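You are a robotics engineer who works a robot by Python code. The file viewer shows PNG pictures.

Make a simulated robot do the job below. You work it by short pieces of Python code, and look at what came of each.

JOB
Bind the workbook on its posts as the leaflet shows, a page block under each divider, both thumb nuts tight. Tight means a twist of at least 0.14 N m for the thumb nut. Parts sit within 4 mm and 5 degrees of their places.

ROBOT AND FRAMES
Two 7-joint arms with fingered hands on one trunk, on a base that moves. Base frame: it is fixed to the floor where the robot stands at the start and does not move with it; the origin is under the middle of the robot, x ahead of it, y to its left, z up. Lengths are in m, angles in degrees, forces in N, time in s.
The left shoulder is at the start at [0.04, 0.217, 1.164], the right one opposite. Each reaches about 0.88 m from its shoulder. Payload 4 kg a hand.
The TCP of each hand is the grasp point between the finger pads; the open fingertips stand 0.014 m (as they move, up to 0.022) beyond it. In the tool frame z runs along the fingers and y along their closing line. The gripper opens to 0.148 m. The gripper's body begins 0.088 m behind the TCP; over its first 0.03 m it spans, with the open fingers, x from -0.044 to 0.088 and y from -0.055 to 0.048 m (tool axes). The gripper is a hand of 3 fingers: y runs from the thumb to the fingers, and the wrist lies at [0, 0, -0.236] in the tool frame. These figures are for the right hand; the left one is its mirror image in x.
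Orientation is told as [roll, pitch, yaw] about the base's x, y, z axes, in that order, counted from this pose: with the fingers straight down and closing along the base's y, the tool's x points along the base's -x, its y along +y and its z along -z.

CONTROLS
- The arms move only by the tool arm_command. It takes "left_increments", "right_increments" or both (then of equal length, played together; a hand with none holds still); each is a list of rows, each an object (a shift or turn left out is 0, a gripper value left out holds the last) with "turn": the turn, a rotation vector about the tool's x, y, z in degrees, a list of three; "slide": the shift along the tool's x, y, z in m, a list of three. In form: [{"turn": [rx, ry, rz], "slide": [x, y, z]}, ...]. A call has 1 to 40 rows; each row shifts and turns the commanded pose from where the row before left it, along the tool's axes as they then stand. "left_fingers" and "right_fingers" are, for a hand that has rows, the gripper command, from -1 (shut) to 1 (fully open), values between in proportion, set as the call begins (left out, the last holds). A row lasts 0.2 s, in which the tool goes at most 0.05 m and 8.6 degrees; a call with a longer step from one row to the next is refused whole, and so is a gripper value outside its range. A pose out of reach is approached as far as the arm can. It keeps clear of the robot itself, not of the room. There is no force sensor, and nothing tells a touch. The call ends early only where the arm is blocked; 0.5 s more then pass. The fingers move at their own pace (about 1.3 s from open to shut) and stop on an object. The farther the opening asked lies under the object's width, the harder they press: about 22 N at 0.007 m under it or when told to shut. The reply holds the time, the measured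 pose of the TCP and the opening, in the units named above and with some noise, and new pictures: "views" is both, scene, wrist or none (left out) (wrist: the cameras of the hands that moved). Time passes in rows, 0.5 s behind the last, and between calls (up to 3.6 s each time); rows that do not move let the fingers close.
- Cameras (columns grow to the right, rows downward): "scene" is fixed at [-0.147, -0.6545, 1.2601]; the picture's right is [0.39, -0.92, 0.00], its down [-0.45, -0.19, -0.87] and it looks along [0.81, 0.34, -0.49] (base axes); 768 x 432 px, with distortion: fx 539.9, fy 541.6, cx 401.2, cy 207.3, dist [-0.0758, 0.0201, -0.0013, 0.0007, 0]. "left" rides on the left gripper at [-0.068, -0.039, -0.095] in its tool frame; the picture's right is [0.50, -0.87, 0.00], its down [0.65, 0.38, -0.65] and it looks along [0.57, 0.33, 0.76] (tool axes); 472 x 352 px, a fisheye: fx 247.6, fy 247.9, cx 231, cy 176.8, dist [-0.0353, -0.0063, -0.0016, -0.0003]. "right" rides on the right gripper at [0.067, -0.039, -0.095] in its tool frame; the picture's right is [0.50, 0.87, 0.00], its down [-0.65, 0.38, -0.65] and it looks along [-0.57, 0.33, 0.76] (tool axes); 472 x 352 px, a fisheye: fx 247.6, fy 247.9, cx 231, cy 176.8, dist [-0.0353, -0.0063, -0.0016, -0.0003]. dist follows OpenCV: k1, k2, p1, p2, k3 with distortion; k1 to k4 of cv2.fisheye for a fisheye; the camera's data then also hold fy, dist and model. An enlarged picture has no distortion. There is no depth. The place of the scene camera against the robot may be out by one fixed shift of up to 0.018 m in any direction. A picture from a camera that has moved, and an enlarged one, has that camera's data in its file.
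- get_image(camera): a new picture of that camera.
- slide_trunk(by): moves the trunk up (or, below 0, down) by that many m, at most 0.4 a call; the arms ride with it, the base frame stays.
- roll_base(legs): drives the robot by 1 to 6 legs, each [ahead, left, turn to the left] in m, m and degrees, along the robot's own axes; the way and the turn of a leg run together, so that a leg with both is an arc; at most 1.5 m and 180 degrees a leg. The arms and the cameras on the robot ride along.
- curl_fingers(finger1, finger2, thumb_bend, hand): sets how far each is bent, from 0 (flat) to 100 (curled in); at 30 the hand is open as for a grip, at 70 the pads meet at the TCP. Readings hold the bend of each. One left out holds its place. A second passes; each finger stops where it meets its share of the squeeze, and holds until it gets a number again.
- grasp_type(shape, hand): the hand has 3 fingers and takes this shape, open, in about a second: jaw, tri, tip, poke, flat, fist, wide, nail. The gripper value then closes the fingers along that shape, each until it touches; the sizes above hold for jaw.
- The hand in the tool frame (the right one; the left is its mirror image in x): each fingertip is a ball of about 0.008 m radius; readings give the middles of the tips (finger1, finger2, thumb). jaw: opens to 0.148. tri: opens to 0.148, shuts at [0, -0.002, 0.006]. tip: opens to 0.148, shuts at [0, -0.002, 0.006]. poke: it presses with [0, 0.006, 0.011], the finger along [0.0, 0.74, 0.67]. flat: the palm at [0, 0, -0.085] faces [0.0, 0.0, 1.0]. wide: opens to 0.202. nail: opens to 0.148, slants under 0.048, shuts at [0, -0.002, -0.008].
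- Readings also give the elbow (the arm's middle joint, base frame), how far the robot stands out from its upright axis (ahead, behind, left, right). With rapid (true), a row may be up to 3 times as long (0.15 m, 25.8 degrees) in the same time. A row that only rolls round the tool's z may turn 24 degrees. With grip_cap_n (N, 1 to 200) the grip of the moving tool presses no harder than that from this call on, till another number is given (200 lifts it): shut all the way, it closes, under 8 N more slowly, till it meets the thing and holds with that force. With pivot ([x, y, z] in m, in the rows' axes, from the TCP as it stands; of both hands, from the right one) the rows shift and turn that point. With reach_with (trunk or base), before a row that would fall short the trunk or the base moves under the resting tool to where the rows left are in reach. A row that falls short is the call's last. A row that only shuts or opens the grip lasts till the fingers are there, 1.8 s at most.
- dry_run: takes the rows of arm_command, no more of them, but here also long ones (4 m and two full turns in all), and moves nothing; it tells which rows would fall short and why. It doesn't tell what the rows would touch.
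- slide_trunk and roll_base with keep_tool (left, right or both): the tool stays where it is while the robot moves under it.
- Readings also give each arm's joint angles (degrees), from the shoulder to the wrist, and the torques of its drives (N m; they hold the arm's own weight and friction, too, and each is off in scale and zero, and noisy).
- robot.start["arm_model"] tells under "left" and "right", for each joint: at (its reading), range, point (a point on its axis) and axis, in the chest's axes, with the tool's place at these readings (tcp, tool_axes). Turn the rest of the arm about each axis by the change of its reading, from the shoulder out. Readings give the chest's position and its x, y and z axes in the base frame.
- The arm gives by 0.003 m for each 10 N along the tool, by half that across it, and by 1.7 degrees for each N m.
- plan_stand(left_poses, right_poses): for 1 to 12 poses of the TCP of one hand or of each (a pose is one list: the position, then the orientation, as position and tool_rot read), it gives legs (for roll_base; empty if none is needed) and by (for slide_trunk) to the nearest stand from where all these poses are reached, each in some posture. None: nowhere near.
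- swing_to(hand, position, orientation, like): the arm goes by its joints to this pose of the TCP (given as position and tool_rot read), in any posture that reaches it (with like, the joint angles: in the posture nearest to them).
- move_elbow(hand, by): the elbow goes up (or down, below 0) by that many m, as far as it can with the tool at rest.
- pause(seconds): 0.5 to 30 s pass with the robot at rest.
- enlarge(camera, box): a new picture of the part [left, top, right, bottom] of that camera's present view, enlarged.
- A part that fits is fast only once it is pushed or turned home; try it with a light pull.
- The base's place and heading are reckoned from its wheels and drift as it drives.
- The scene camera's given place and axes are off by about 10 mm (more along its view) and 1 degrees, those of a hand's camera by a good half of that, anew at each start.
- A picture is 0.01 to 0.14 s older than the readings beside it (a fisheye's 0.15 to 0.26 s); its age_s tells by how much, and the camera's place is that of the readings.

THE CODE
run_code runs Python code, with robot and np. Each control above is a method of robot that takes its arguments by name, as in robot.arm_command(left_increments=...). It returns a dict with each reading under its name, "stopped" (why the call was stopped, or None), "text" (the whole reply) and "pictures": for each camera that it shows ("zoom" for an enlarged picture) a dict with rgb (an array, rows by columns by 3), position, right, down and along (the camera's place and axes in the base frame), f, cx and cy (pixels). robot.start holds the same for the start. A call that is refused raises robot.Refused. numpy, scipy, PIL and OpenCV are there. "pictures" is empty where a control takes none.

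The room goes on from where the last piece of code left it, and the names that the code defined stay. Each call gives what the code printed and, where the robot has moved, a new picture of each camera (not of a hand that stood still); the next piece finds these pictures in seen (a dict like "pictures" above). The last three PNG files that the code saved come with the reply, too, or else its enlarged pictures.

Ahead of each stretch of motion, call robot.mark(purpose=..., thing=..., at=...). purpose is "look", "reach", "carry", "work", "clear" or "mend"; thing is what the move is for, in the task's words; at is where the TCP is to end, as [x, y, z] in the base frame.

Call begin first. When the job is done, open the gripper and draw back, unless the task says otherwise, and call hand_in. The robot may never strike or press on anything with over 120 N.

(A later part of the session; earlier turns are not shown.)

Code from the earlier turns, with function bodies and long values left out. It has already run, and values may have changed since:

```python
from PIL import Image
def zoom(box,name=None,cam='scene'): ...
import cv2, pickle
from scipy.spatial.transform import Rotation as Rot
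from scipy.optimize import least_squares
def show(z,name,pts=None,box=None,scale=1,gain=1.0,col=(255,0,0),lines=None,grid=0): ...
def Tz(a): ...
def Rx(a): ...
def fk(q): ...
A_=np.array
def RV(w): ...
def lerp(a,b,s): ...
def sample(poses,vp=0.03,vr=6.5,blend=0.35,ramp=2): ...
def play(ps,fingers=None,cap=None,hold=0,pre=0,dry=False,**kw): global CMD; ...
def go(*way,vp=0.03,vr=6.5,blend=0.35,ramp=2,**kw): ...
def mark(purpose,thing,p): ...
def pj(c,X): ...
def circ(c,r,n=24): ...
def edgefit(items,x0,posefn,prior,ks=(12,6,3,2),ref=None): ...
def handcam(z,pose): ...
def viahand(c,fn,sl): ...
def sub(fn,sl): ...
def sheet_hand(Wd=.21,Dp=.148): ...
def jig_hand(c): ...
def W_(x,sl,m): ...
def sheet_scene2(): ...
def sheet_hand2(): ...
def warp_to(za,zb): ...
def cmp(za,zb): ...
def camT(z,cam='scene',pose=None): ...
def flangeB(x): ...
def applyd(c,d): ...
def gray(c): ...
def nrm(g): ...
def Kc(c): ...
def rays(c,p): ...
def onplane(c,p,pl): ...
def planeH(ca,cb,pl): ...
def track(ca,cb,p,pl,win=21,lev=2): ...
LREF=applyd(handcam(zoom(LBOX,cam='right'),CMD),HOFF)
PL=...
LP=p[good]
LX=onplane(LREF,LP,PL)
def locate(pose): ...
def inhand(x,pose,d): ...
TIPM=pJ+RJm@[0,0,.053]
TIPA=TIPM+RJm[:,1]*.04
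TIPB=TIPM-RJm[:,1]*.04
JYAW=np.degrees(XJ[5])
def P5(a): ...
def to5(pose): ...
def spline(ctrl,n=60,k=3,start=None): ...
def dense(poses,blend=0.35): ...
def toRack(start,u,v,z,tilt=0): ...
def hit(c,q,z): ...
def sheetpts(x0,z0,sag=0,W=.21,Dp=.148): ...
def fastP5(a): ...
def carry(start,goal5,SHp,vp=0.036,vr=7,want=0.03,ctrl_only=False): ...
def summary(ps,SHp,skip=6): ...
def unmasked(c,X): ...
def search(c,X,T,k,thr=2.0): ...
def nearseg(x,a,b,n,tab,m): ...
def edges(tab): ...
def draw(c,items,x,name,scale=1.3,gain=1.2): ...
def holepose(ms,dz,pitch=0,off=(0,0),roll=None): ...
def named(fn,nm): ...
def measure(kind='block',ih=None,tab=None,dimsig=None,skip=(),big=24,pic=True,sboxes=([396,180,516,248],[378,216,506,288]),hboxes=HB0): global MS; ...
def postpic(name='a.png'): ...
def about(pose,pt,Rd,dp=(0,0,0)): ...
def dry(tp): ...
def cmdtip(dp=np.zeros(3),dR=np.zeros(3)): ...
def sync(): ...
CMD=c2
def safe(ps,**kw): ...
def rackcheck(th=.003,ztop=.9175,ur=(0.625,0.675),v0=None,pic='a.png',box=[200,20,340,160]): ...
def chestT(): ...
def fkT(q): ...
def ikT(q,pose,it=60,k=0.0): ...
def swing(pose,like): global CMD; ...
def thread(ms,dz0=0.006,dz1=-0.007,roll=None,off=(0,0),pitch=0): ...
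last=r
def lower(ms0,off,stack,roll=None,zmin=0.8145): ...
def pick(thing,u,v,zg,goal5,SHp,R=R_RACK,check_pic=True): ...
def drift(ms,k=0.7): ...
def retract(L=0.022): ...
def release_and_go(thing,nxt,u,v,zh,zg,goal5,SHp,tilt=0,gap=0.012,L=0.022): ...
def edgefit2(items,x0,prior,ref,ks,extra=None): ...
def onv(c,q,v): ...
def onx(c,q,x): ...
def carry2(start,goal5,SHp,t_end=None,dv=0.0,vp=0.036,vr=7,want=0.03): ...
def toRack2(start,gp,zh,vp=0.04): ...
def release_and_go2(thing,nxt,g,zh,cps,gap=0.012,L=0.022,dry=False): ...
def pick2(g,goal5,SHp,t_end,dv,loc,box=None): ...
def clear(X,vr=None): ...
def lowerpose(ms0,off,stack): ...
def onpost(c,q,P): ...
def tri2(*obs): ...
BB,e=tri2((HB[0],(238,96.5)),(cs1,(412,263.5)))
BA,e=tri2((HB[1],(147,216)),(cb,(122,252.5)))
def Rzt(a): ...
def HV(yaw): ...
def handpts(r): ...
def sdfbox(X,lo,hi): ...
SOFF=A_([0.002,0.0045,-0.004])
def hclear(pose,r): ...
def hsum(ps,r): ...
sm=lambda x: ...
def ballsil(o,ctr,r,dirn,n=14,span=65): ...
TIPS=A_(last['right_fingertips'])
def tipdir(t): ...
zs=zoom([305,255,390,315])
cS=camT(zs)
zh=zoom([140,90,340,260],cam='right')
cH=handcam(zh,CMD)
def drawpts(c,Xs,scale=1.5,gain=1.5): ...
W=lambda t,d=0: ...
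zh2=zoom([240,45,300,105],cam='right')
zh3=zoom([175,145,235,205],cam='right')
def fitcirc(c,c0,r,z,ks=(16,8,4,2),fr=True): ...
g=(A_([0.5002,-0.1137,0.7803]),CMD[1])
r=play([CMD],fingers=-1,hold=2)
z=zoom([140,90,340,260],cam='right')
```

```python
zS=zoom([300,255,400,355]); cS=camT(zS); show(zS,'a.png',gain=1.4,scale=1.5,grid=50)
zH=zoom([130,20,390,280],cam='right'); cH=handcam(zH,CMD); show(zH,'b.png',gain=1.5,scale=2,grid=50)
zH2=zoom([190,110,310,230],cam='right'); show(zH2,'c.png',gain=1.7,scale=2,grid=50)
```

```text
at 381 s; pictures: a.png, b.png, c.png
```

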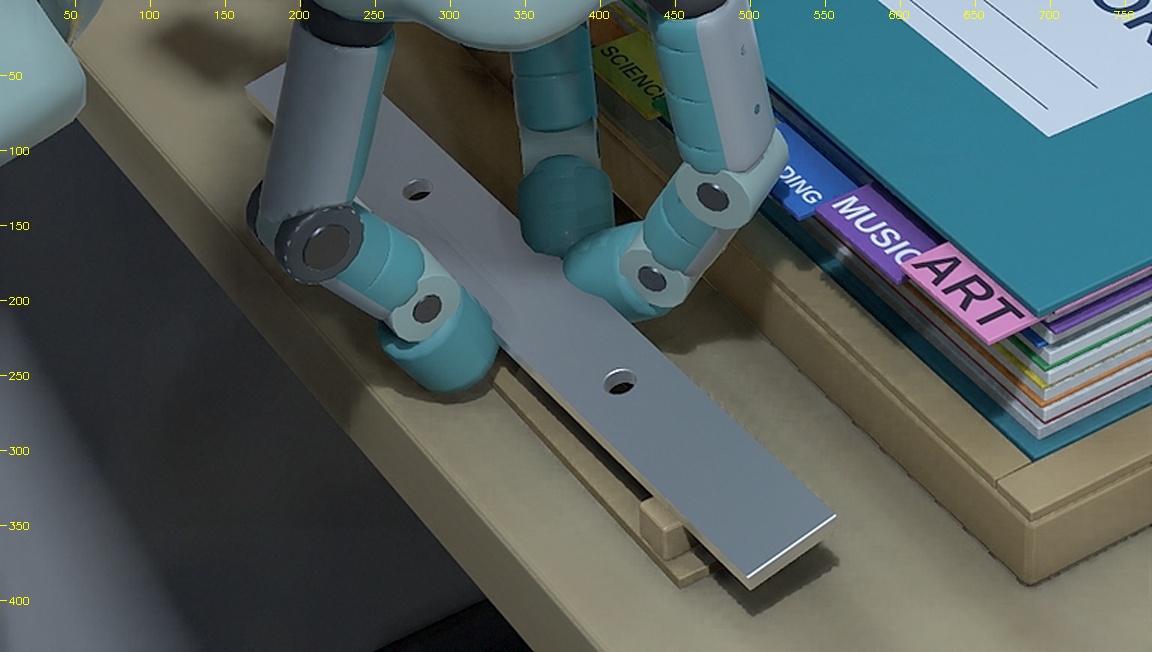

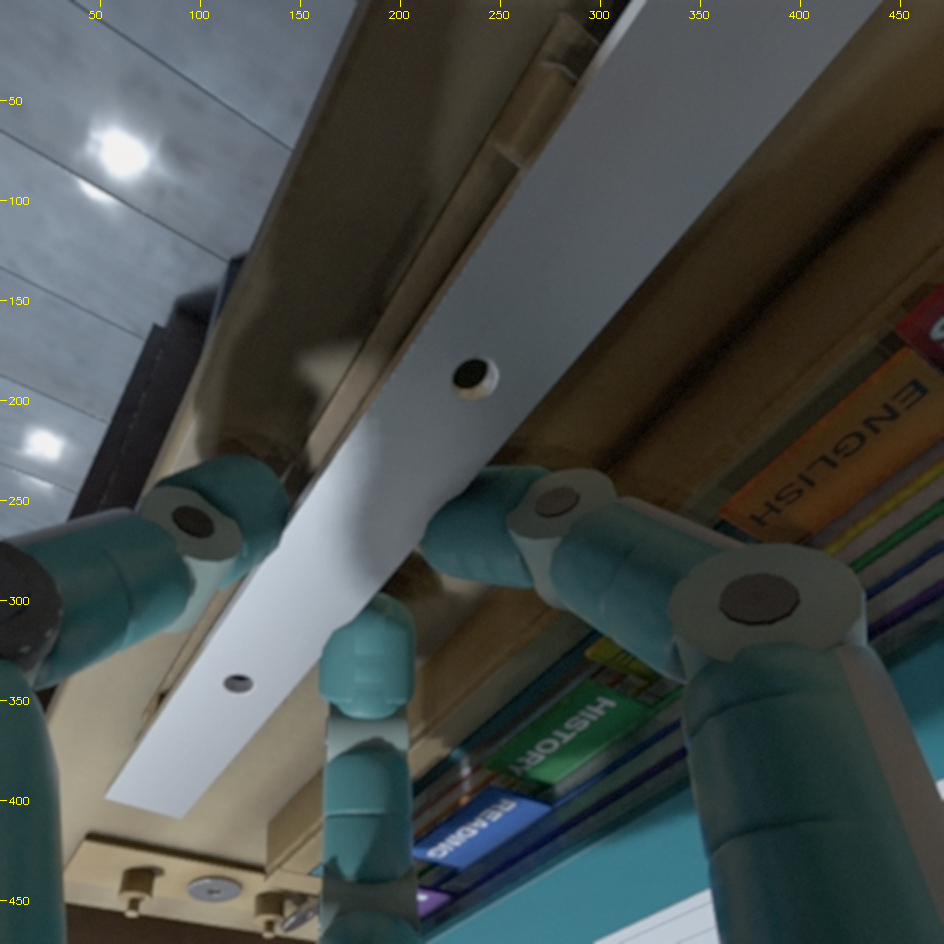

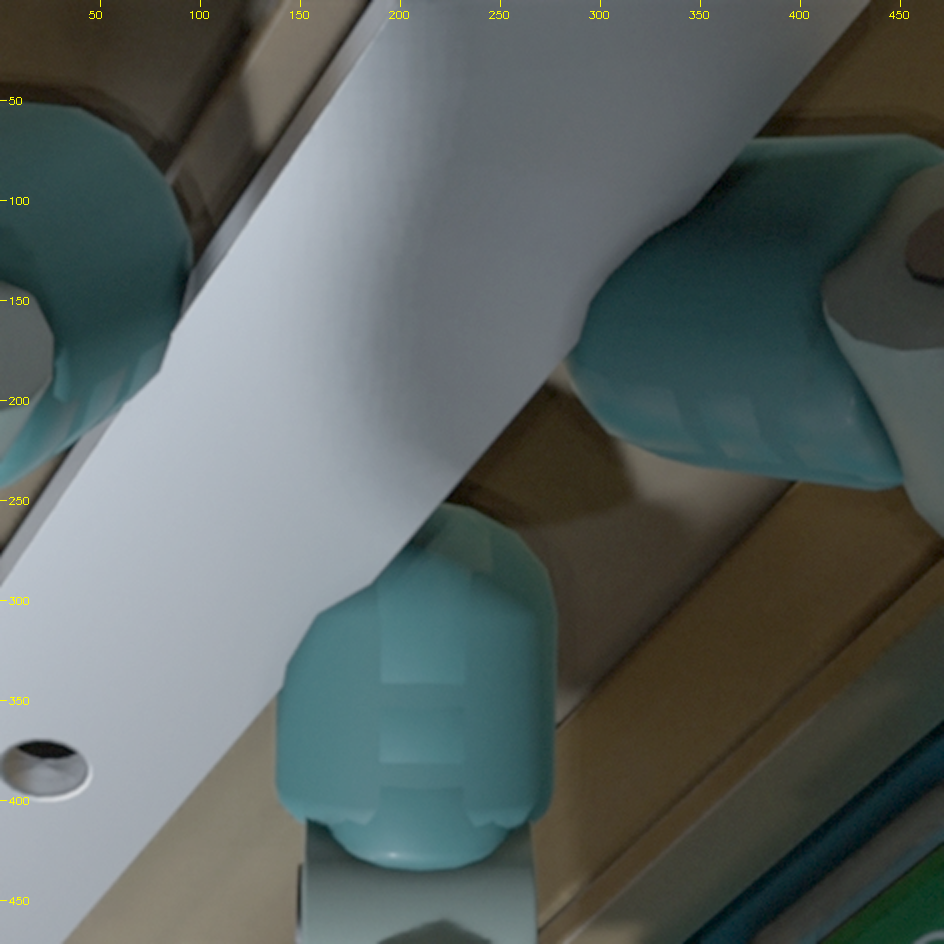

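```python
BARM={'A':[0,0.04,0],'B':[0,-0.04,0],'nB':[-0.011,-0.1,0],'fB':[0.011,-0.1,0],'nA':[-0.011,0.1,0],'fA':[0.011,0.1,0]}
def bpose(x): return x[:3],Rot.from_euler('xyz',x[3:6]).as_matrix()
def barpts(obsS,obsH,x0,d0,dsig=(.002,.004),extraH=()):
    def f(x):
        p,R=bpose(x); o=[]
        for c,k,q in obsS: o+=list((pj(c,p+R@A_(BARM[k]))-q)/0.7)
        for c,k,q in obsH: o+=list((pj(applyd(c,x[6:]),p+R@A_(BARM[k]))-q)/0.7)
        for c,X,q in extraH: o+=list((pj(applyd(c,x[6:]),A_(X))-q)/0.7)
        return np.r_[o,(x[6:]-d0)/A_([dsig[0]]*3+[dsig[1]]*3)]
    s=least_squares(f,np.r_[x0,d0],x_scale=[.001]*3+[.01]*3+[.001]*6); print('bar',np.round(s.x[:3],4),'rpy',np.round(np.degrees(s.x[3:6]),2),'cam',np.round(1000*s.x[6:9],1),np.round(np.degrees(s.x[9:]),2),'res',np.round(s.fun[:-6],1)); return s.x
xb=barpts([(cS,'A',(278,126)),(cS,'B',(413.3,254)),(cS,'nB',(498,384.7)),(cS,'fB',(557.3,343.3)),(cS,'nA',(163.3,58.7))],
          [(cH,'A',(238,189)),(cH,'B',(119.5,341.5)),(cH,'nB',(52.5,398.5)),(cH,'fB',(90.5,409))],[0.493,-0.11,0.777,0,-0.1,0],A_([0.0017,0.0035,-0.002,0,0,0]))
p,R=bpose(xb); print('in tool',CMD[1].T@(p-xb[6:9]-CMD[0]))
```

```text
bar [ 0.4923 -0.1101  0.7775] rpy [-0.25 -8.94  1.65] cam [ 0.1 -0.5 -3.1] [-0.84 -0.1   1.9 ] res [ 2.2  0.9 -0.7  0.6 -2.2 -0.6  0.2  1.   0.9 -2.3 -3.2 -2.3  0.5  1.7  2.7 -1.4  2.3  3.8]
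in tool [ 0.004  -0.008  -0.0007]
at 381 s; pictures: none, as the robot has not moved
```

```python
im0=zoom([130,20,390,280],cam='right')['rgb']
mark('carry','metal bar',[0.692,-0.114,0.853])
r=go((CMD[0]+[0,0,0.018],CMD[1]),vp=0.008,ramp=1,hold=1); print(r['right_fingertips'],r['right_bend'])
zH=zoom([130,20,390,280],cam='right'); cH=handcam(zH,CMD)
Image.fromarray(np.hstack([show(im0,None,gain=1.5,scale=1.7,grid=50),show(zH,None,gain=1.5,scale=1.7,grid=50)])).save('b.png')
zS=zoom([300,245,400,345]); cS=camT(zS); show(zS,'a.png',gain=1.4,scale=1.5,grid=50)
```

```text
t 382.6 stopped None uvz [ 0.4994 -0.116   0.7976] z-axis [ 0.061 -0.002 -0.998] x-axis [ 0.003  1.    -0.002] gap 0.0256 
  q [-19.6, 20.6, 26.8, 115.0, 69.6, -125.6, 78.5] tau [0.49, 9.55, 2.99, 4.27, -0.06, 0.27, -0.05] chest [0.0185, 0.0034, 1.3207]
  rows 5 meas-cmd mm [-0.8 -2.3 -0.7] deg [-0.1  0.  -0.2]
[[0.0078, 0.0059, 0.0013], [-0.0049, 0.0061, 0.0017], [0.0006, -0.0248, 0.0062]] [71.0, 71.0, 60.0]
at 383 s; pictures: scene, right, b.png, a.png
```

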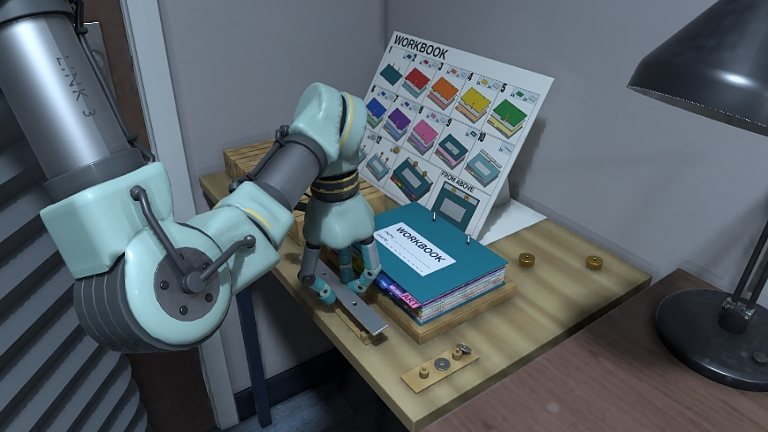

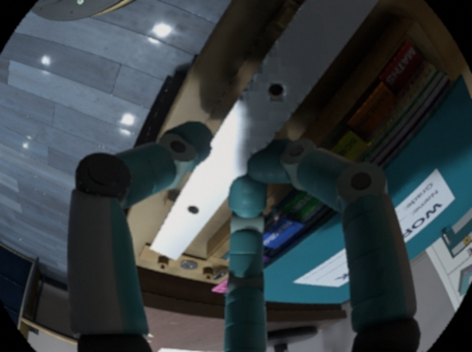

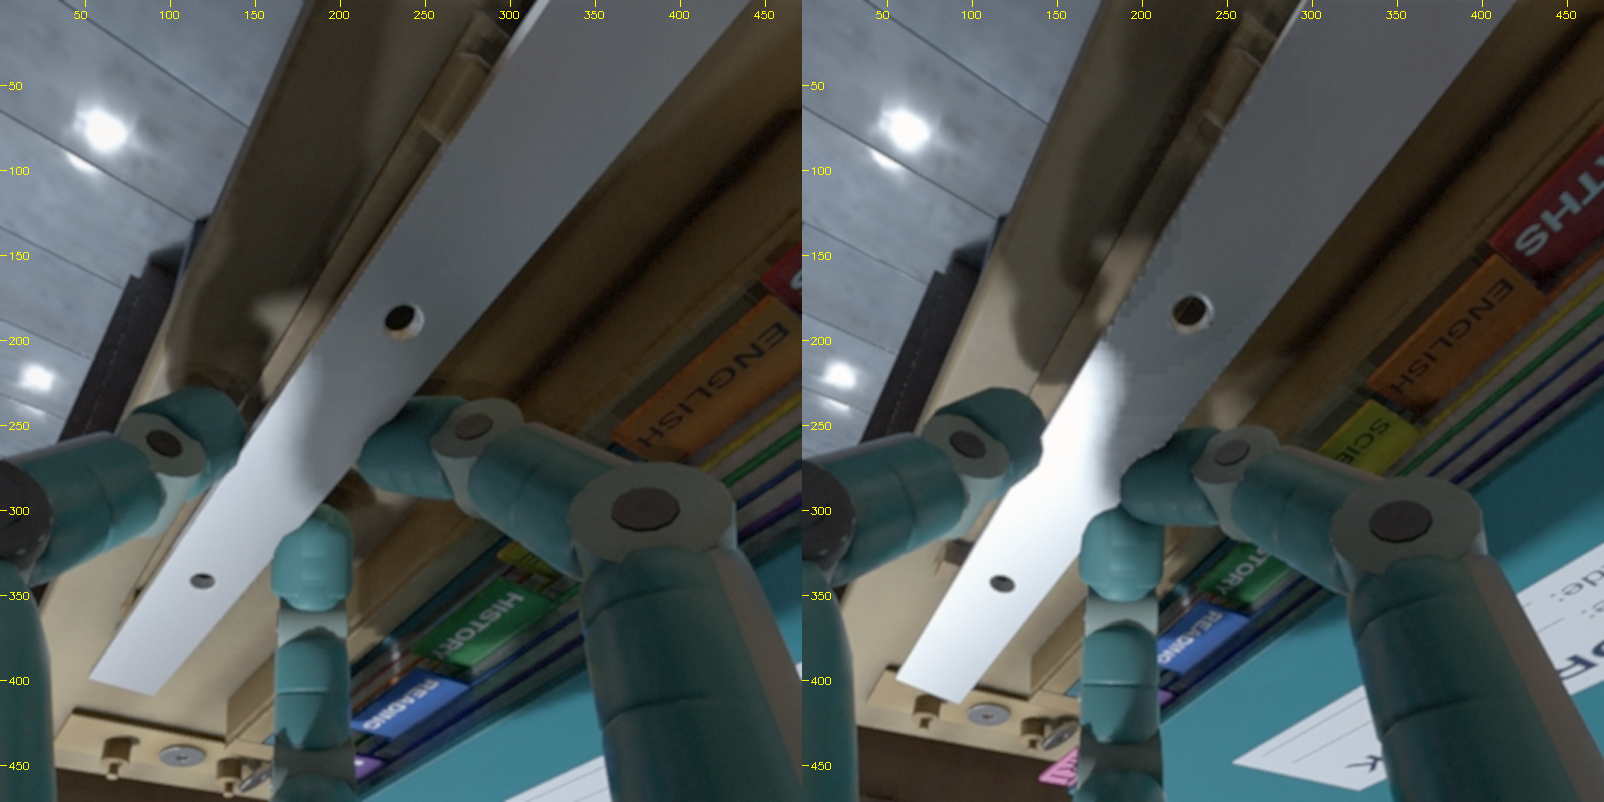

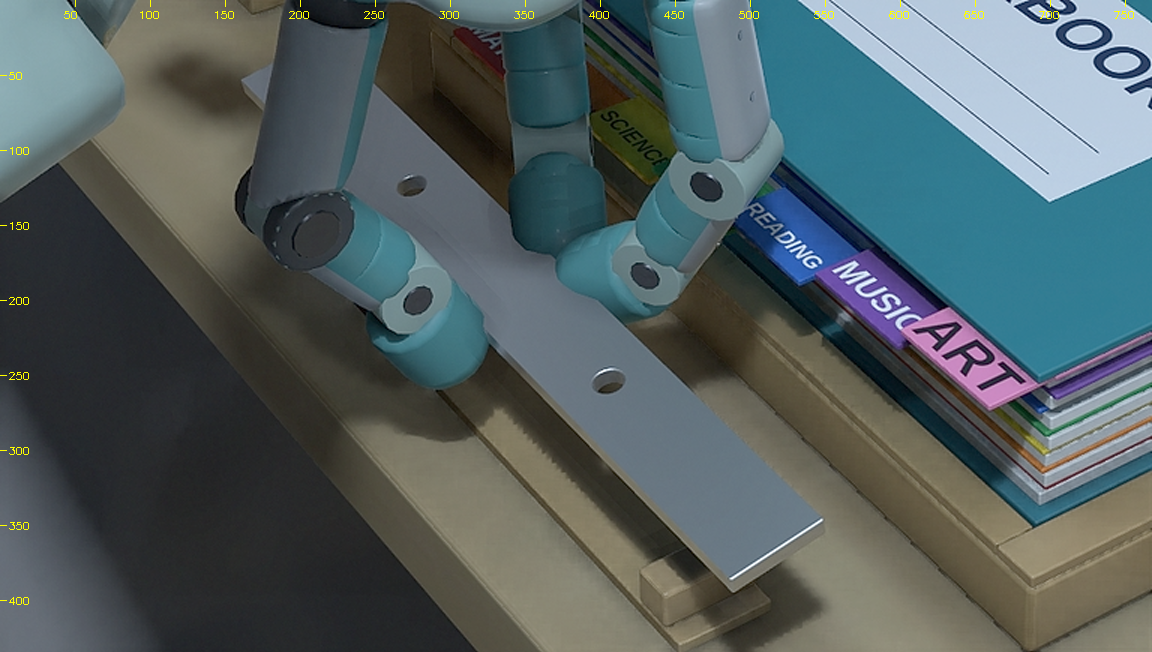

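```python
xb=barpts([(cS,'A',(274,123.3)),(cS,'B',(405.3,253.3)),(cS,'nB',(486.7,386.7)),(cS,'fB',(549.3,346)),(cS,'nA',(160.7,52.7))],
          [(cH,'A',(229.4,184.1)),(cH,'B',(117.6,343.5)),(cH,'nB',(55.3,399.4)),(cH,'fB',(93.5,413.5))],[0.493,-0.11,0.795,0,-0.1,0],A_([0.0017,0.0035,-0.002,0,0,0]))
p,R=bpose(xb); print('in tool',CMD[1].T@(p-xb[6:9]-CMD[0]))
```

```text
bar [ 0.4917 -0.1086  0.7948] rpy [  0.6  -10.22   0.57] cam [ 3.5  1.2 -3.3] [ 0.1  -0.04 -0.26] res [ 0.7  0.3  0.3  0.8 -0.1 -0.5 -0.1 -0.4 -0.9 -0.3  0.1  0.4  0.9  0.  -0.2 -0.6 -0.9  0. ]
in tool [ 0.0039 -0.012  -0.0005]
at 383 s; pictures: none, as the robot has not moved
```

```python
def mkih(x,pose):
    p,R=bpose(x); Rh=RV(x[9:12])@pose[1]; return Rh.T@(p-pose[0]-x[6:9]),Rh.T@R
def tcpfor(p,R,ih,d):
    Rh=R@ih[1].T; return p-Rh@ih[0]-d[:3],RV(-d[3:])@Rh
ihb=mkih(xb,CMD); dv_=A_([0.0025,0.003,-0.003,0,0,0])
p,R=bpose(xb); RL=Tz(JYAW)
way=[(p,R),(p+[0,0,0.056],lerp((p,R),(p,RL),0.15)[1]),(A_([0.6884,-0.1093,0.856]),RL),(A_([0.6884,-0.1093,0.8455]),RL)]
ds_=[xb[6:],xb[6:],dv_,dv_]
tw=[CMD]+[tcpfor(a,b_,ihb,d_) for (a,b_),d_ in zip(way[1:],ds_[1:])]
ps=sample(tw,vp=0.028,vr=5,blend=0.4,ramp=2); hsum(ps,0.025)
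for q in ps: print(np.round(q[0]+SOFF+q[1]@ihb[0],4),np.round(q[1][:,2],2),hclear(q,0.025)['book'])
r=play(ps,dry=True)
```

```text
11 {'table': 0.028, 'jig': 0.023, 'book': 0.011, 'tabs': 0.008, 'leaf': 0.044, 'desk': 0.197} wr-sh 0.389..0.578
[ 0.4902 -0.1054  0.8033] [ 0.06 -0.   -1.  ] 0.019
[ 0.4902 -0.1054  0.8217] [ 0.05 -0.   -1.  ] 0.025
[ 0.5038 -0.1055  0.8428] [ 0.03 -0.   -1.  ] 0.02
[ 0.5304 -0.1059  0.8493] [ 0. -0. -1.] 0.018
[ 0.5577 -0.1062  0.8517] [-0.02 -0.   -1.  ] 0.02
[ 0.5851 -0.1065  0.8525] [-0.04 -0.01 -1.  ] 0.02
[ 0.6125 -0.1069  0.8531] [-0.06 -0.01 -1.  ] 0.02
[ 0.6399 -0.1072  0.8536] [-0.08 -0.01 -1.  ] 0.02
[ 0.6673 -0.1075  0.8535] [-0.1  -0.01 -0.99] 0.019
[ 0.6855 -0.1078  0.8521] [-0.11 -0.01 -0.99] 0.018
[ 0.6879 -0.1078  0.8445] [-0.12 -0.01 -0.99] 0.011
11 rows: every row is in reach
right fingertips at the last pose, as now bent (base frame): [[0.542, -0.46, 0.844], [0.535, -0.471, 0.843], [0.512, -0.45, 0.843]]
at 383 s; pictures: scene
```

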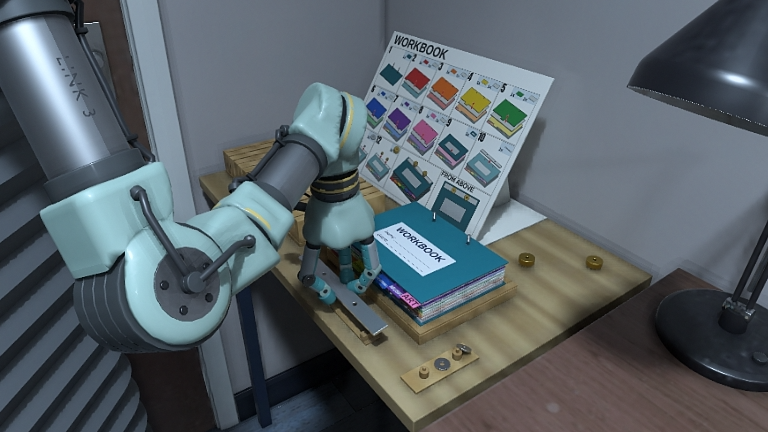

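```python
ps=sample(tw,vp=0.022,vr=5,blend=0.4,ramp=2)
r=safe(ps,hold=3); print(r['right_fingertips'])
zS=zoom([395,160,505,270]); cS=camT(zS); show(zS,'a.png',gain=1.4,scale=1.5,grid=50)
zH=zoom([130,20,390,280],cam='right'); cH=handcam(zH,CMD); show(zH,'b.png',gain=1.5,scale=2,grid=50)
```

```text
t 386.8 stopped None uvz [ 0.6951 -0.116   0.8454] z-axis [-0.115 -0.009 -0.993] x-axis [ 0.016  1.    -0.01 ] gap 0.0255 
  q [15.1, 41.9, 18.1, 67.0, 81.5, -130.4, 68.5] tau [7.65, 15.57, 3.36, 4.02, 0.14, -0.03, -0.04] chest [0.0203, 0.0032, 1.3197]
  rows 17 meas-cmd mm [-2.5  0.3 -1.2] deg [ 0.04 -0.08 -0.26]
[[0.0098, 0.0048, 0.0019], [-0.0034, 0.0065, 0.0022], [0.0006, -0.0248, 0.0062]]
at 387 s; pictures: scene, right, a.png, b.png
```

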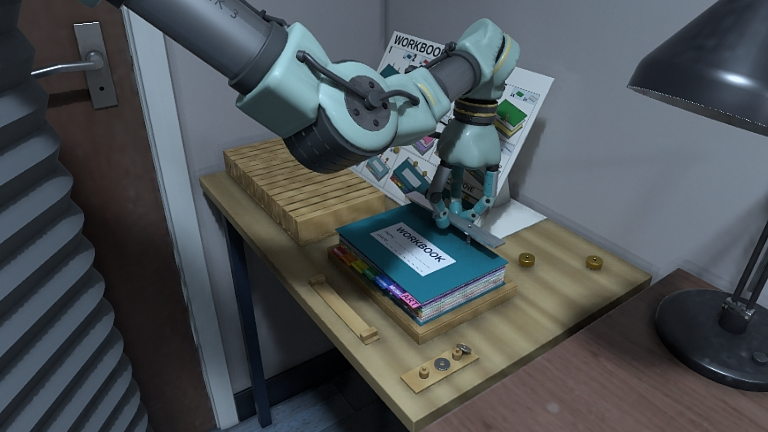

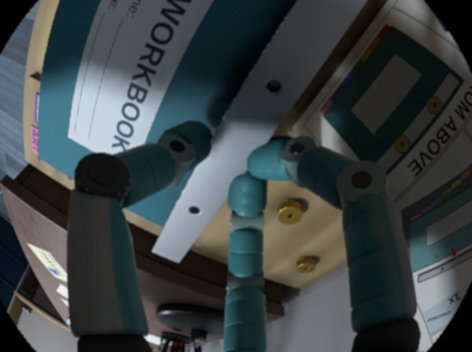

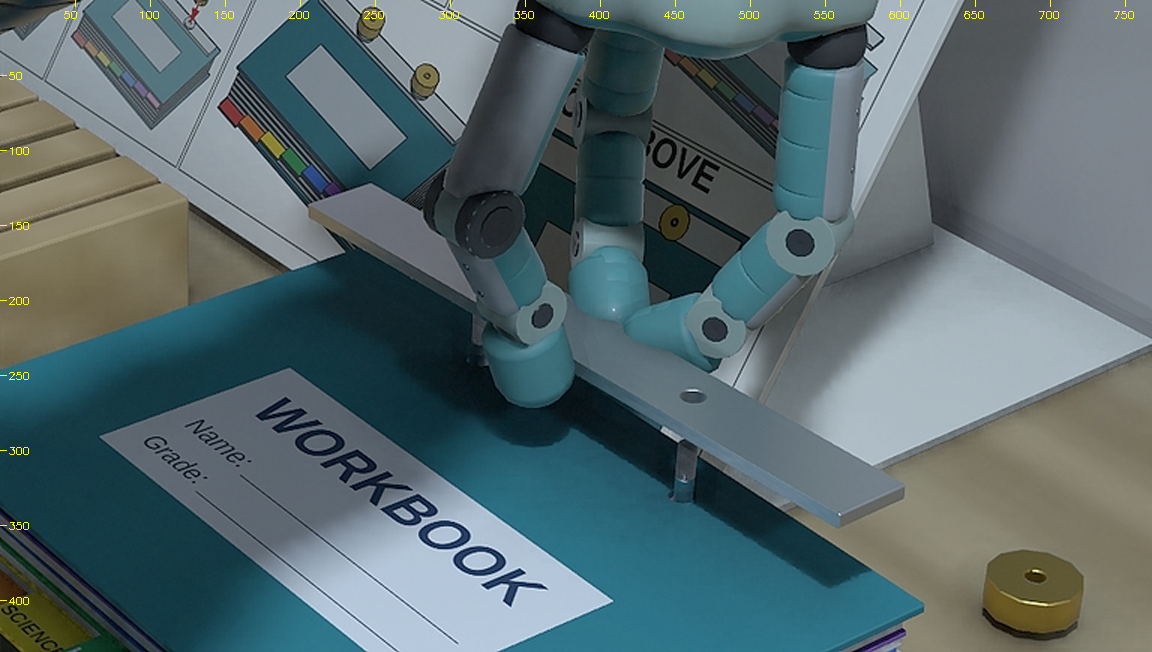

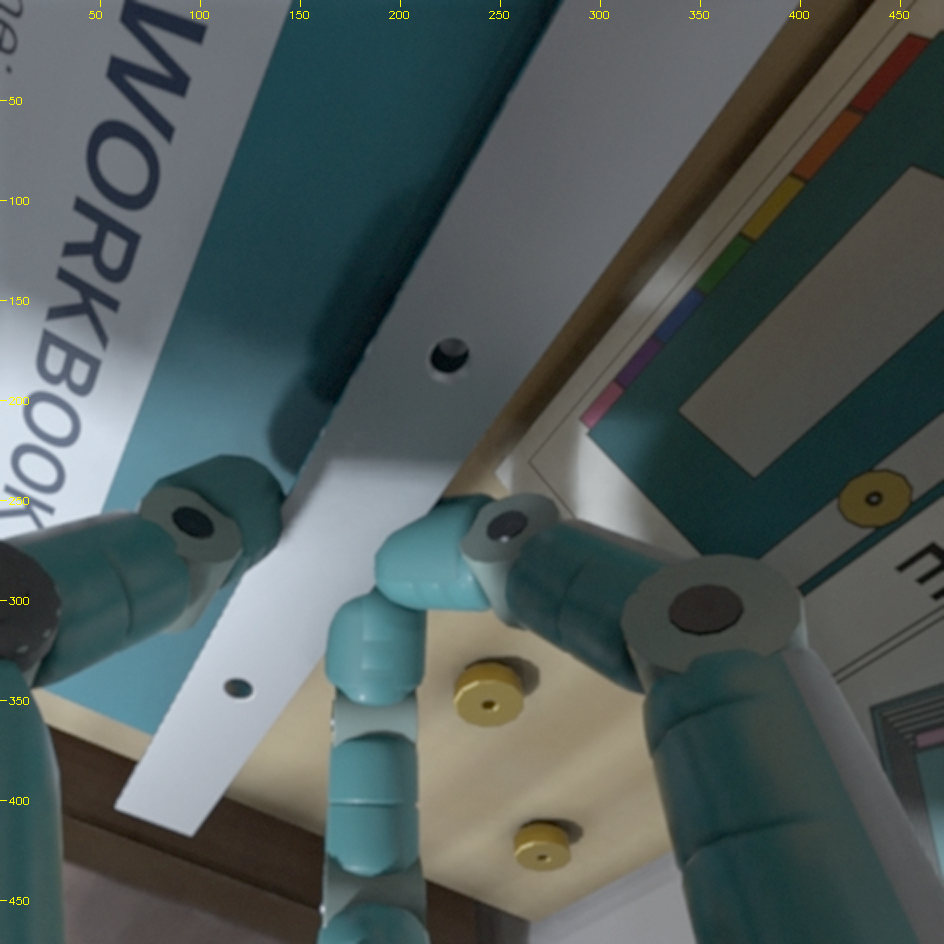

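```python
print(PL, LX.min(0),LX.max(0),LX.shape, LREF['o'])
zl=zoom([368,218,460,282]); cl=camT(zl); show(zl,'a.png',grid=50,scale=1.3)
show(LREF['rgb'],'b.png',pts=LP,scale=1.3)
zq=zoom([455,225,485,250]); cq=camT(zq); show(zq,'c.png',grid=50,gain=1.8)
```

```text
(array([ 0.8656,  0.0113, -0.5006]), np.float64(0.2530214953931862)) [ 0.7897 -0.0946  0.8612] [0.8686 0.0855 0.9961] (97, 3) [ 0.4554 -0.1621  0.9038]
at 387 s; pictures: a.png, b.png, c.png
```

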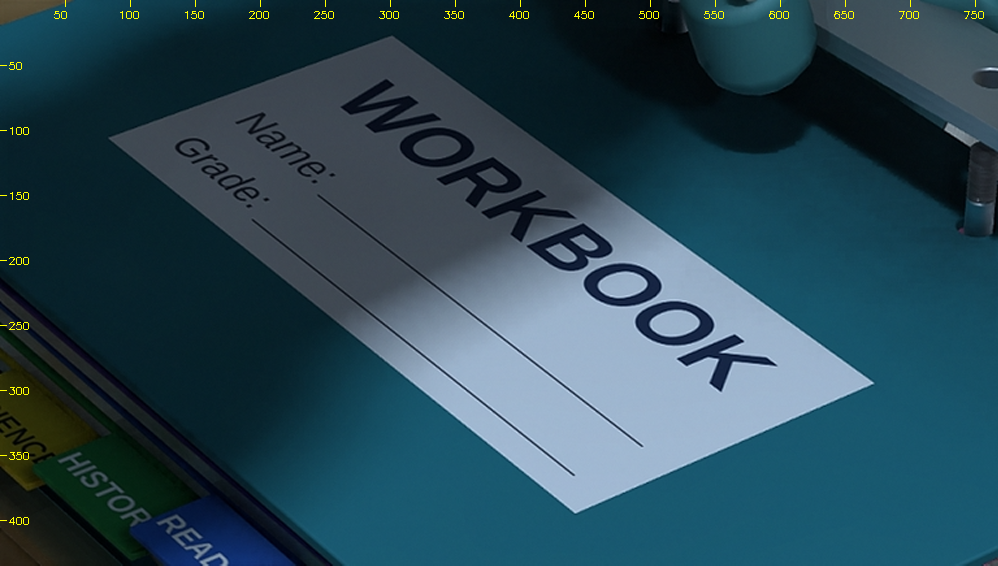

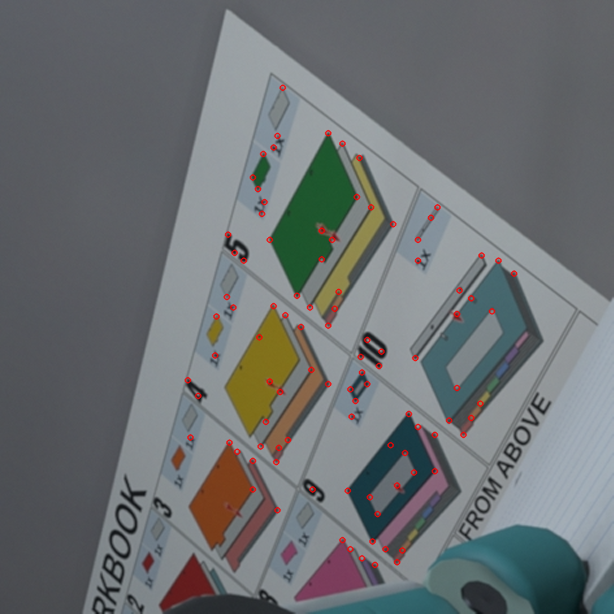

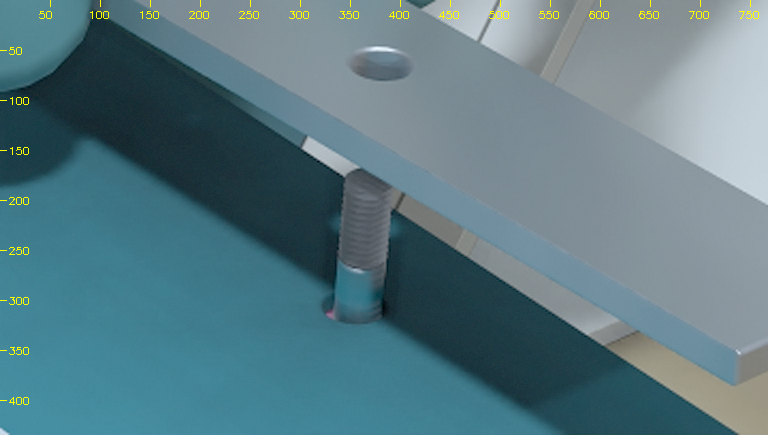

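```python
ZC=onpost(cq,(358,311),TIPB); print('cover top',ZC)
g_=cv2.cvtColor(cl['rgb'],cv2.COLOR_RGB2GRAY).astype(np.float32); g_=g_/cv2.GaussianBlur(g_,(0,0),12)
mk=np.zeros(g_.shape,np.uint8); cv2.fillPoly(mk,[np.int32([[300,15],[690,295],[442,405],[70,105]])],1)
LBP=cv2.goodFeaturesToTrack(g_,70,0.05,9,mask=mk,blockSize=7).reshape(-1,2).astype(float); LBC=cl
def onplane(c,q,pl):
    d=rays(c,q); n=A_([-pl[1],-pl[2],1.]); t=((A_([TIPB[0],TIPB[1],pl[0]])-c['o'])@n)/(d@n); return c['o']+d*t[:,None]
def labelfit(box,d0,pl0=None,pic=None,sig=(2e-4,.006)):
    ch=handcam(zoom(box,cam='right'),CMD); x=np.r_[d0,[ZC[2],0,0] if pl0 is None else pl0]; ref=x.copy()
    for i in range(3):
        n=A_([-x[7],-x[8],1.]); n/=np.linalg.norm(n); pl=(n,n@A_([TIPB[0],TIPB[1],x[6]]))
        qb,ok,err,fl=track(LBC,applyd(ch,x[:6]),LBP,pl,lev=3 if i==0 else 1)
        ok&=unmasked(ch,onplane(LBC,LBP,x[6:]))
        f=lambda x:np.r_[((pj(applyd(ch,x[:6]),onplane(LBC,LBP[ok],x[6:]))-qb[ok])/0.3).ravel(),(x-ref)/A_([.003]*3+[.006]*3+[sig[0],sig[1],sig[1]])]
        s=least_squares(f,x,loss='cauchy',f_scale=1.5,x_scale=.001); x=s.x
    e=np.linalg.norm(pj(applyd(ch,x[:6]),onplane(LBC,LBP,x[6:]))-qb,axis=1); good=ok&(e<1.0)
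    print('label: n',good.sum(),'of',ok.sum(),'med',np.round(np.median(e[ok]),2),'cam',np.round(1000*x[:3],2),np.round(np.degrees(x[3:6]),2),'plane',np.round(x[6],4),np.round(np.degrees(x[7:]),2))
    if pic: show(ch['rgb'],pic,pts=qb[good],gain=1.6,scale=1.5)
    return x,[(ch,X,q) for X,q in zip(onplane(LBC,LBP[good],x[6:]),qb[good])]
xl,ex=labelfit([50,0,220,170],dv_,pic='a.png')
xb=barpts([(cS,'B',(462,264)),(cS,'nB',(560,343)),(cS,'fB',(602.7,323.3)),(cS,'nA',(205.3,136)),(cS,'fA',(248,122))],
          [(cH,'A',(224.5,180)),(cH,'B',(119.5,344.5)),(cH,'nB',(57.3,403)),(cH,'fB',(96.3,418))],[0.688,-0.109,0.845,0,0,0],xl[:6],dsig=(.0002,.001))
p,R=bpose(xb); print('holes-post',np.round(1000*(p+R@[0,.04,-.004]-TIPA),2),np.round(1000*(p+R@[0,-.04,-.004]-TIPB),2))
z=zoom([245,60,305,120],cam='right'); c=applyd(handcam(z,CMD),xl[:6])
Image.fromarray(drawpts(c,[circ(TIPA,0.0024)[0],circ(p+R@[0,.04,0],0.0032)[0]],gain=2.2)).save('b.png')
```

```text
cover top [ 0.6886 -0.1493  0.8156]
label: n 65 of 66 med 0.15 cam [ 2.85  3.37 -3.58] [ 0.27 -0.2  -0.2 ] plane 0.8156 [0.29 0.04]
bar [ 0.6887 -0.1086  0.8432] rpy [-1.52  0.26  1.3 ] cam [ 2.8  3.5 -3.6] [ 0.29 -0.18 -0.23] res [-0.1  0.1 -0.5  0.2  1.7 -0.3  0.3 -0.  -0.7 -0.2  0.5 -0.2 -0.1 -0.6  0.   0.8 -1.1 -0.9]
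holes-post [-0.51  0.49  6.66] [1.05 0.54 8.96]
at 387 s; pictures: a.png, b.png
```

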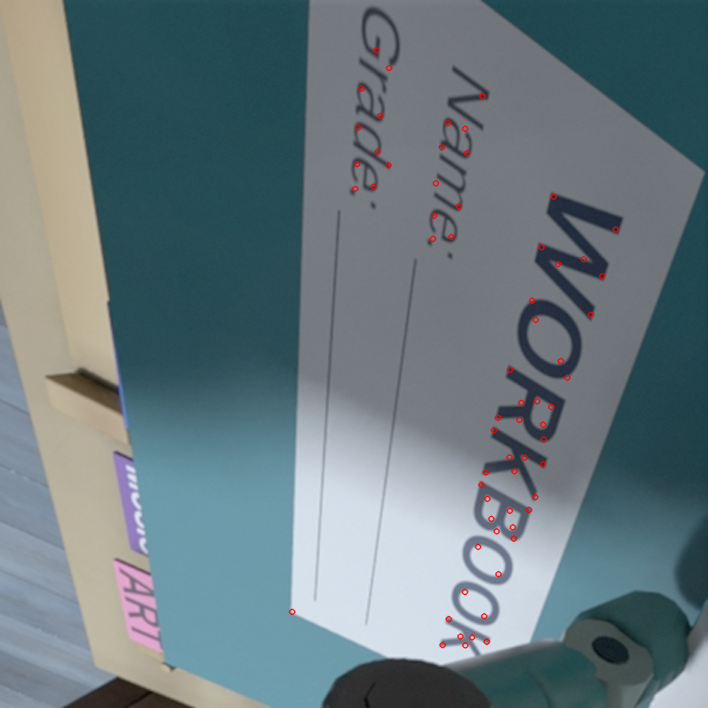

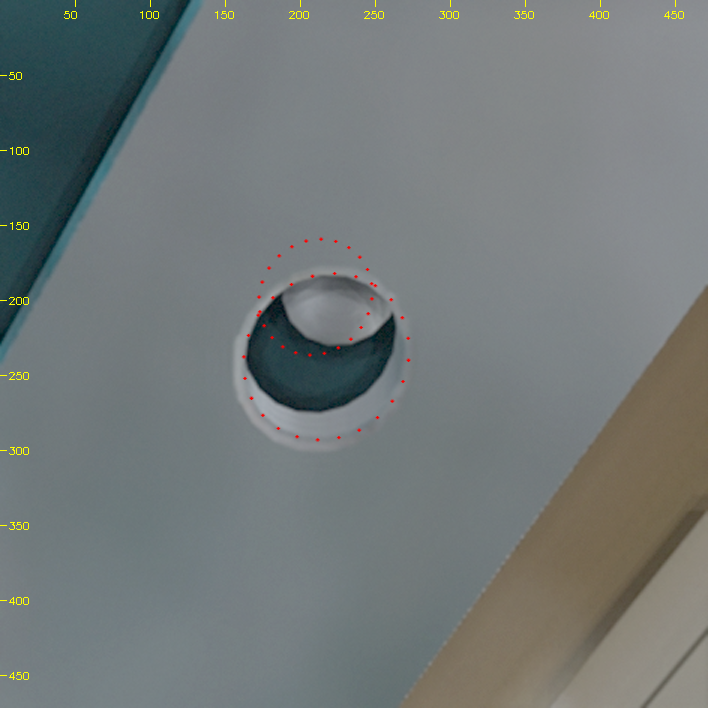

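```python
xb2=xb.copy(); cor=A_([-0.0006,-0.00065,0.00055]); xb2[:3]+=cor; xb2[6:9]+=cor
ihb=mkih(xb2,CMD); dB=xb2[6:].copy()
def barpose(dz,roll=-0.7,off=(0,0)): return tcpfor(TIPM+[off[0],off[1],0.004+dz],Tz(JYAW)@Rx(roll),ihb,dB)
hp=barpose(0.0035); print(hp[0]-CMD[0])
r=safe(sample([CMD,hp],0.003,0.8,0.25,1),hold=3)
xl,ex=labelfit([50,0,220,170],dB,xl[6:])
z=zoom([245,60,305,120],cam='right'); c=applyd(handcam(z,CMD),xl[:6]+np.r_[cor,0,0,0]); 
Rh=RV(xl[3:6])@CMD[1]; p=CMD[0]+xl[:3]+cor+Rh@ihb[0]; R=Rh@ihb[1]
print('holes-post',np.round(1000*(p+R@[0,.04,-.004]-TIPA),2),np.round(1000*(p+R@[0,-.04,-.004]-TIPB),2))
Image.fromarray(drawpts(c,[circ(TIPA,0.0024)[0],circ(p+R@[0,.04,0],0.0032)[0]],gain=2.2)).save('b.png')
zq=zoom([455,225,485,250]); cq=camT(zq); Image.fromarray(drawpts(cq,[circ(TIPB,0.0024)[0],circ(p+R@[0,-.04,0],0.0032)[0]],gain=1.8,scale=1)).save('a.png')
```

```text
[ 0.0002 -0.0002 -0.0049]
t 388.0 stopped None uvz [ 0.6976 -0.1179  0.8415] z-axis [-0.118  0.006 -0.993] x-axis [0.033 0.999 0.002] gap 0.0255 
  q [15.3, 41.9, 18.5, 65.5, 80.8, -128.8, 67.4] tau [8.35, 17.08, 3.59, 4.42, 0.06, 0.12, -0.05] chest [0.0204, 0.0033, 1.3197]
  rows 6 meas-cmd mm [-0.3 -1.4 -0.2] deg [-0.07  0.36 -0.15]
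label: n 67 of 67 med 0.16 cam [ 4.24  3.17 -1.47] [ 0.23  0.11 -0.18] plane 0.8156 [0.3  0.01]
holes-post [ 1.41 -0.36  5.08] [ 1.48 -0.35  6.32]
at 388 s; pictures: scene, right, b.png, a.png
```

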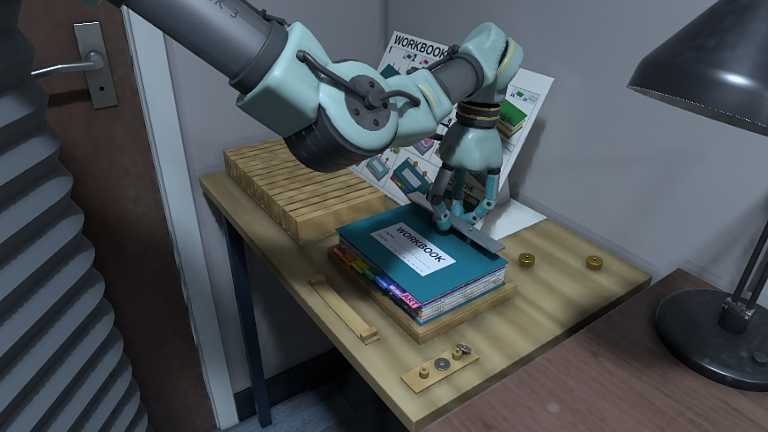

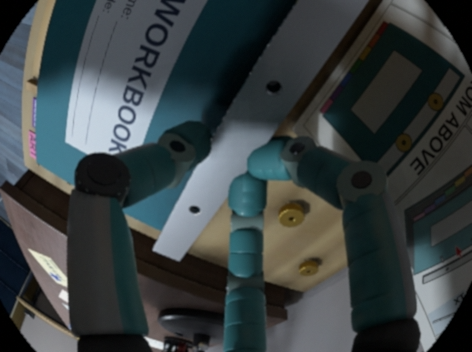

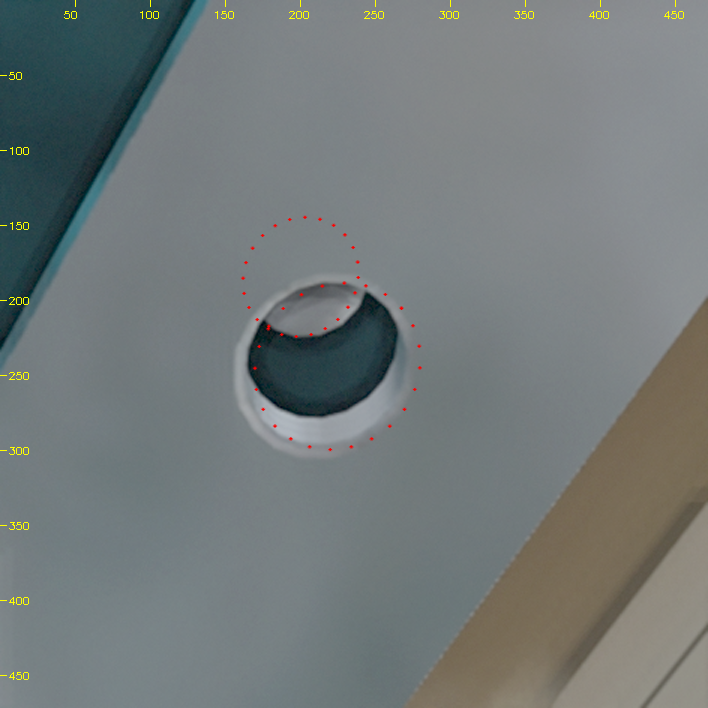

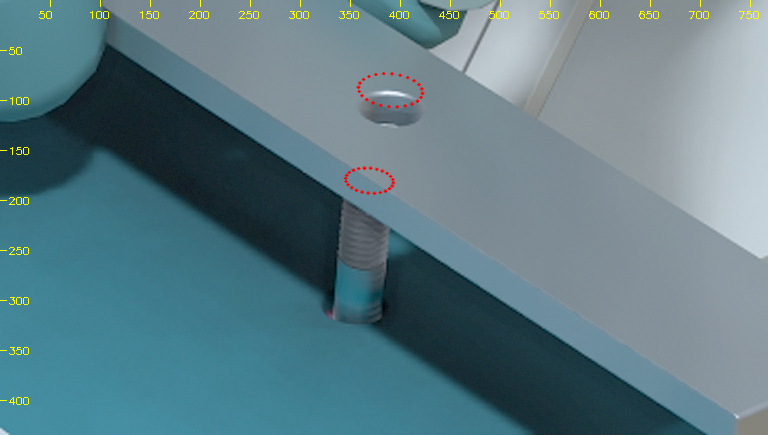

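```python
pb=p.copy(); Rz_=Tz(-0.3)
hp=(pb+Rz_@(CMD[0]+xl[:3]+cor-pb)-xl[:3]-cor+[-0.0010,0.0006,-0.002],Rz_@CMD[1])
r=safe([lerp(CMD,hp,0.6),hp],hold=2)
def barcheck():
    global xl,p,R
    xl,ex=labelfit([50,0,220,170],xl[:6],xl[6:])
    z=zoom([245,60,305,120],cam='right'); c=applyd(handcam(z,CMD),xl[:6]+np.r_[cor,0,0,0]); 
    Rh=RV(xl[3:6])@CMD[1]; p=CMD[0]+xl[:3]+cor+Rh@ihb[0]; R=Rh@ihb[1]
    print('holes-post',np.round(1000*(p+R@[0,.04,-.004]-TIPA),2),np.round(1000*(p+R@[0,-.04,-.004]-TIPB),2))
    Image.fromarray(drawpts(c,[circ(TIPA,0.0024)[0],circ(p+R@[0,.04,0],0.0032)[0]],gain=2.2)).save('b.png')
    zq=zoom([455,225,485,250]); cq=camT(zq); Image.fromarray(drawpts(cq,[circ(TIPB,0.0024)[0],circ(p+R@[0,-.04,0],0.0032)[0]],gain=1.8,scale=1)).save('a.png')
barcheck()
```

```text
t 388.9 stopped None uvz [ 0.6962 -0.1175  0.8393] z-axis [-0.118  0.006 -0.993] x-axis [0.033 0.999 0.002] gap 0.0255 
  q [15.2, 41.7, 18.4, 65.2, 80.4, -128.2, 66.9] tau [9.65, 17.25, 2.54, 3.26, 0.09, 0.16, -0.09] chest [0.0204, 0.0032, 1.3197]
  rows 4 meas-cmd mm [-0.7 -1.5 -0.4] deg [-0.07  0.36  0.15]
label: n 63 of 66 med 0.15 cam [ 4.24  2.64 -1.91] [0.17 0.18 0.15] plane 0.8156 [0.28 0.01]
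holes-post [ 0.35 -0.36  2.61] [ 0.47 -0.35  3.93]
at 389 s; pictures: scene, b.png, a.png
```

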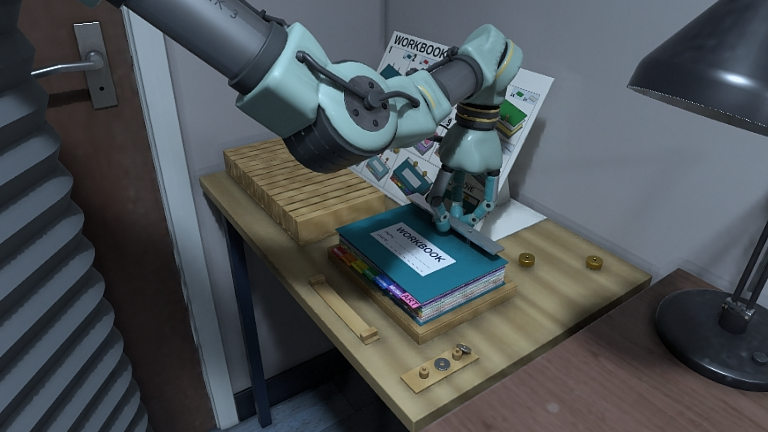

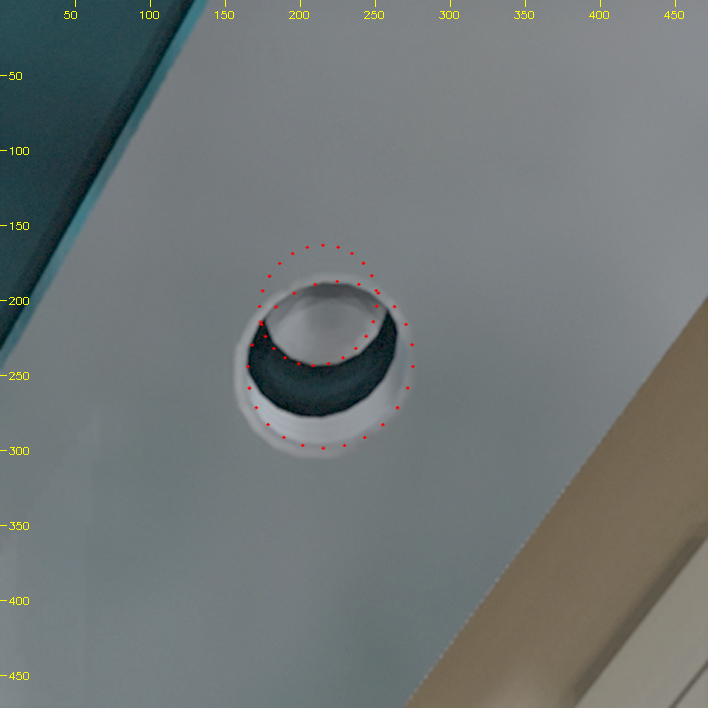

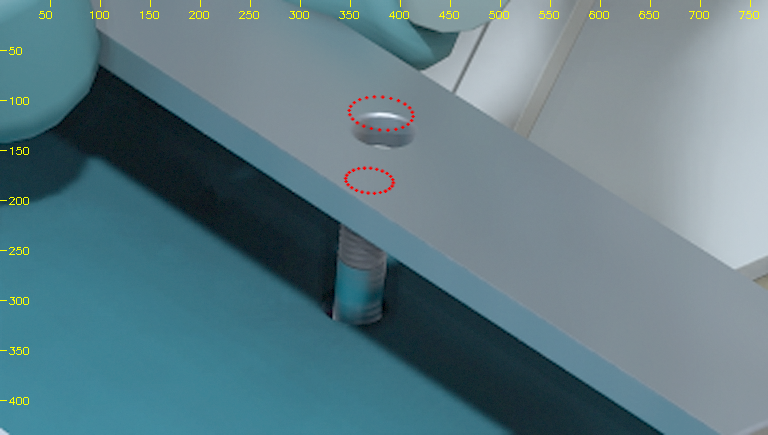

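```python
p1=CMD[0]+[-0.0002,0.0006,0]
r=safe([(p1+[0,0,dz],CMD[1]) for dz in (-0.0006,-0.0025,-0.005,-0.007)],hold=2)
barcheck()
z=zoom([395,170,505,275]); show(z,'c.png',gain=1.4,scale=1.3)
```

```text
t 390.2 stopped None uvz [ 0.696  -0.1172  0.8335] z-axis [-0.118  0.006 -0.993] x-axis [0.033 0.999 0.002] gap 0.0255 
  q [15.2, 41.5, 18.2, 64.4, 79.2, -126.5, 65.6] tau [8.39, 16.91, 3.84, 3.72, 0.12, 0.18, -0.09] chest [0.0204, 0.0033, 1.3197]
  rows 6 meas-cmd mm [-0.7 -1.9  0.8] deg [-0.07  0.36  0.15]
label: n 61 of 61 med 0.13 cam [ 3.97  1.87 -1.13] [0.22 0.22 0.17] plane 0.8156 [0.28 0.04]
holes-post [-0.13 -0.53 -3.56] [ 0.02 -0.52 -2.31]
at 390 s; pictures: scene, right, b.png, a.png, c.png
```

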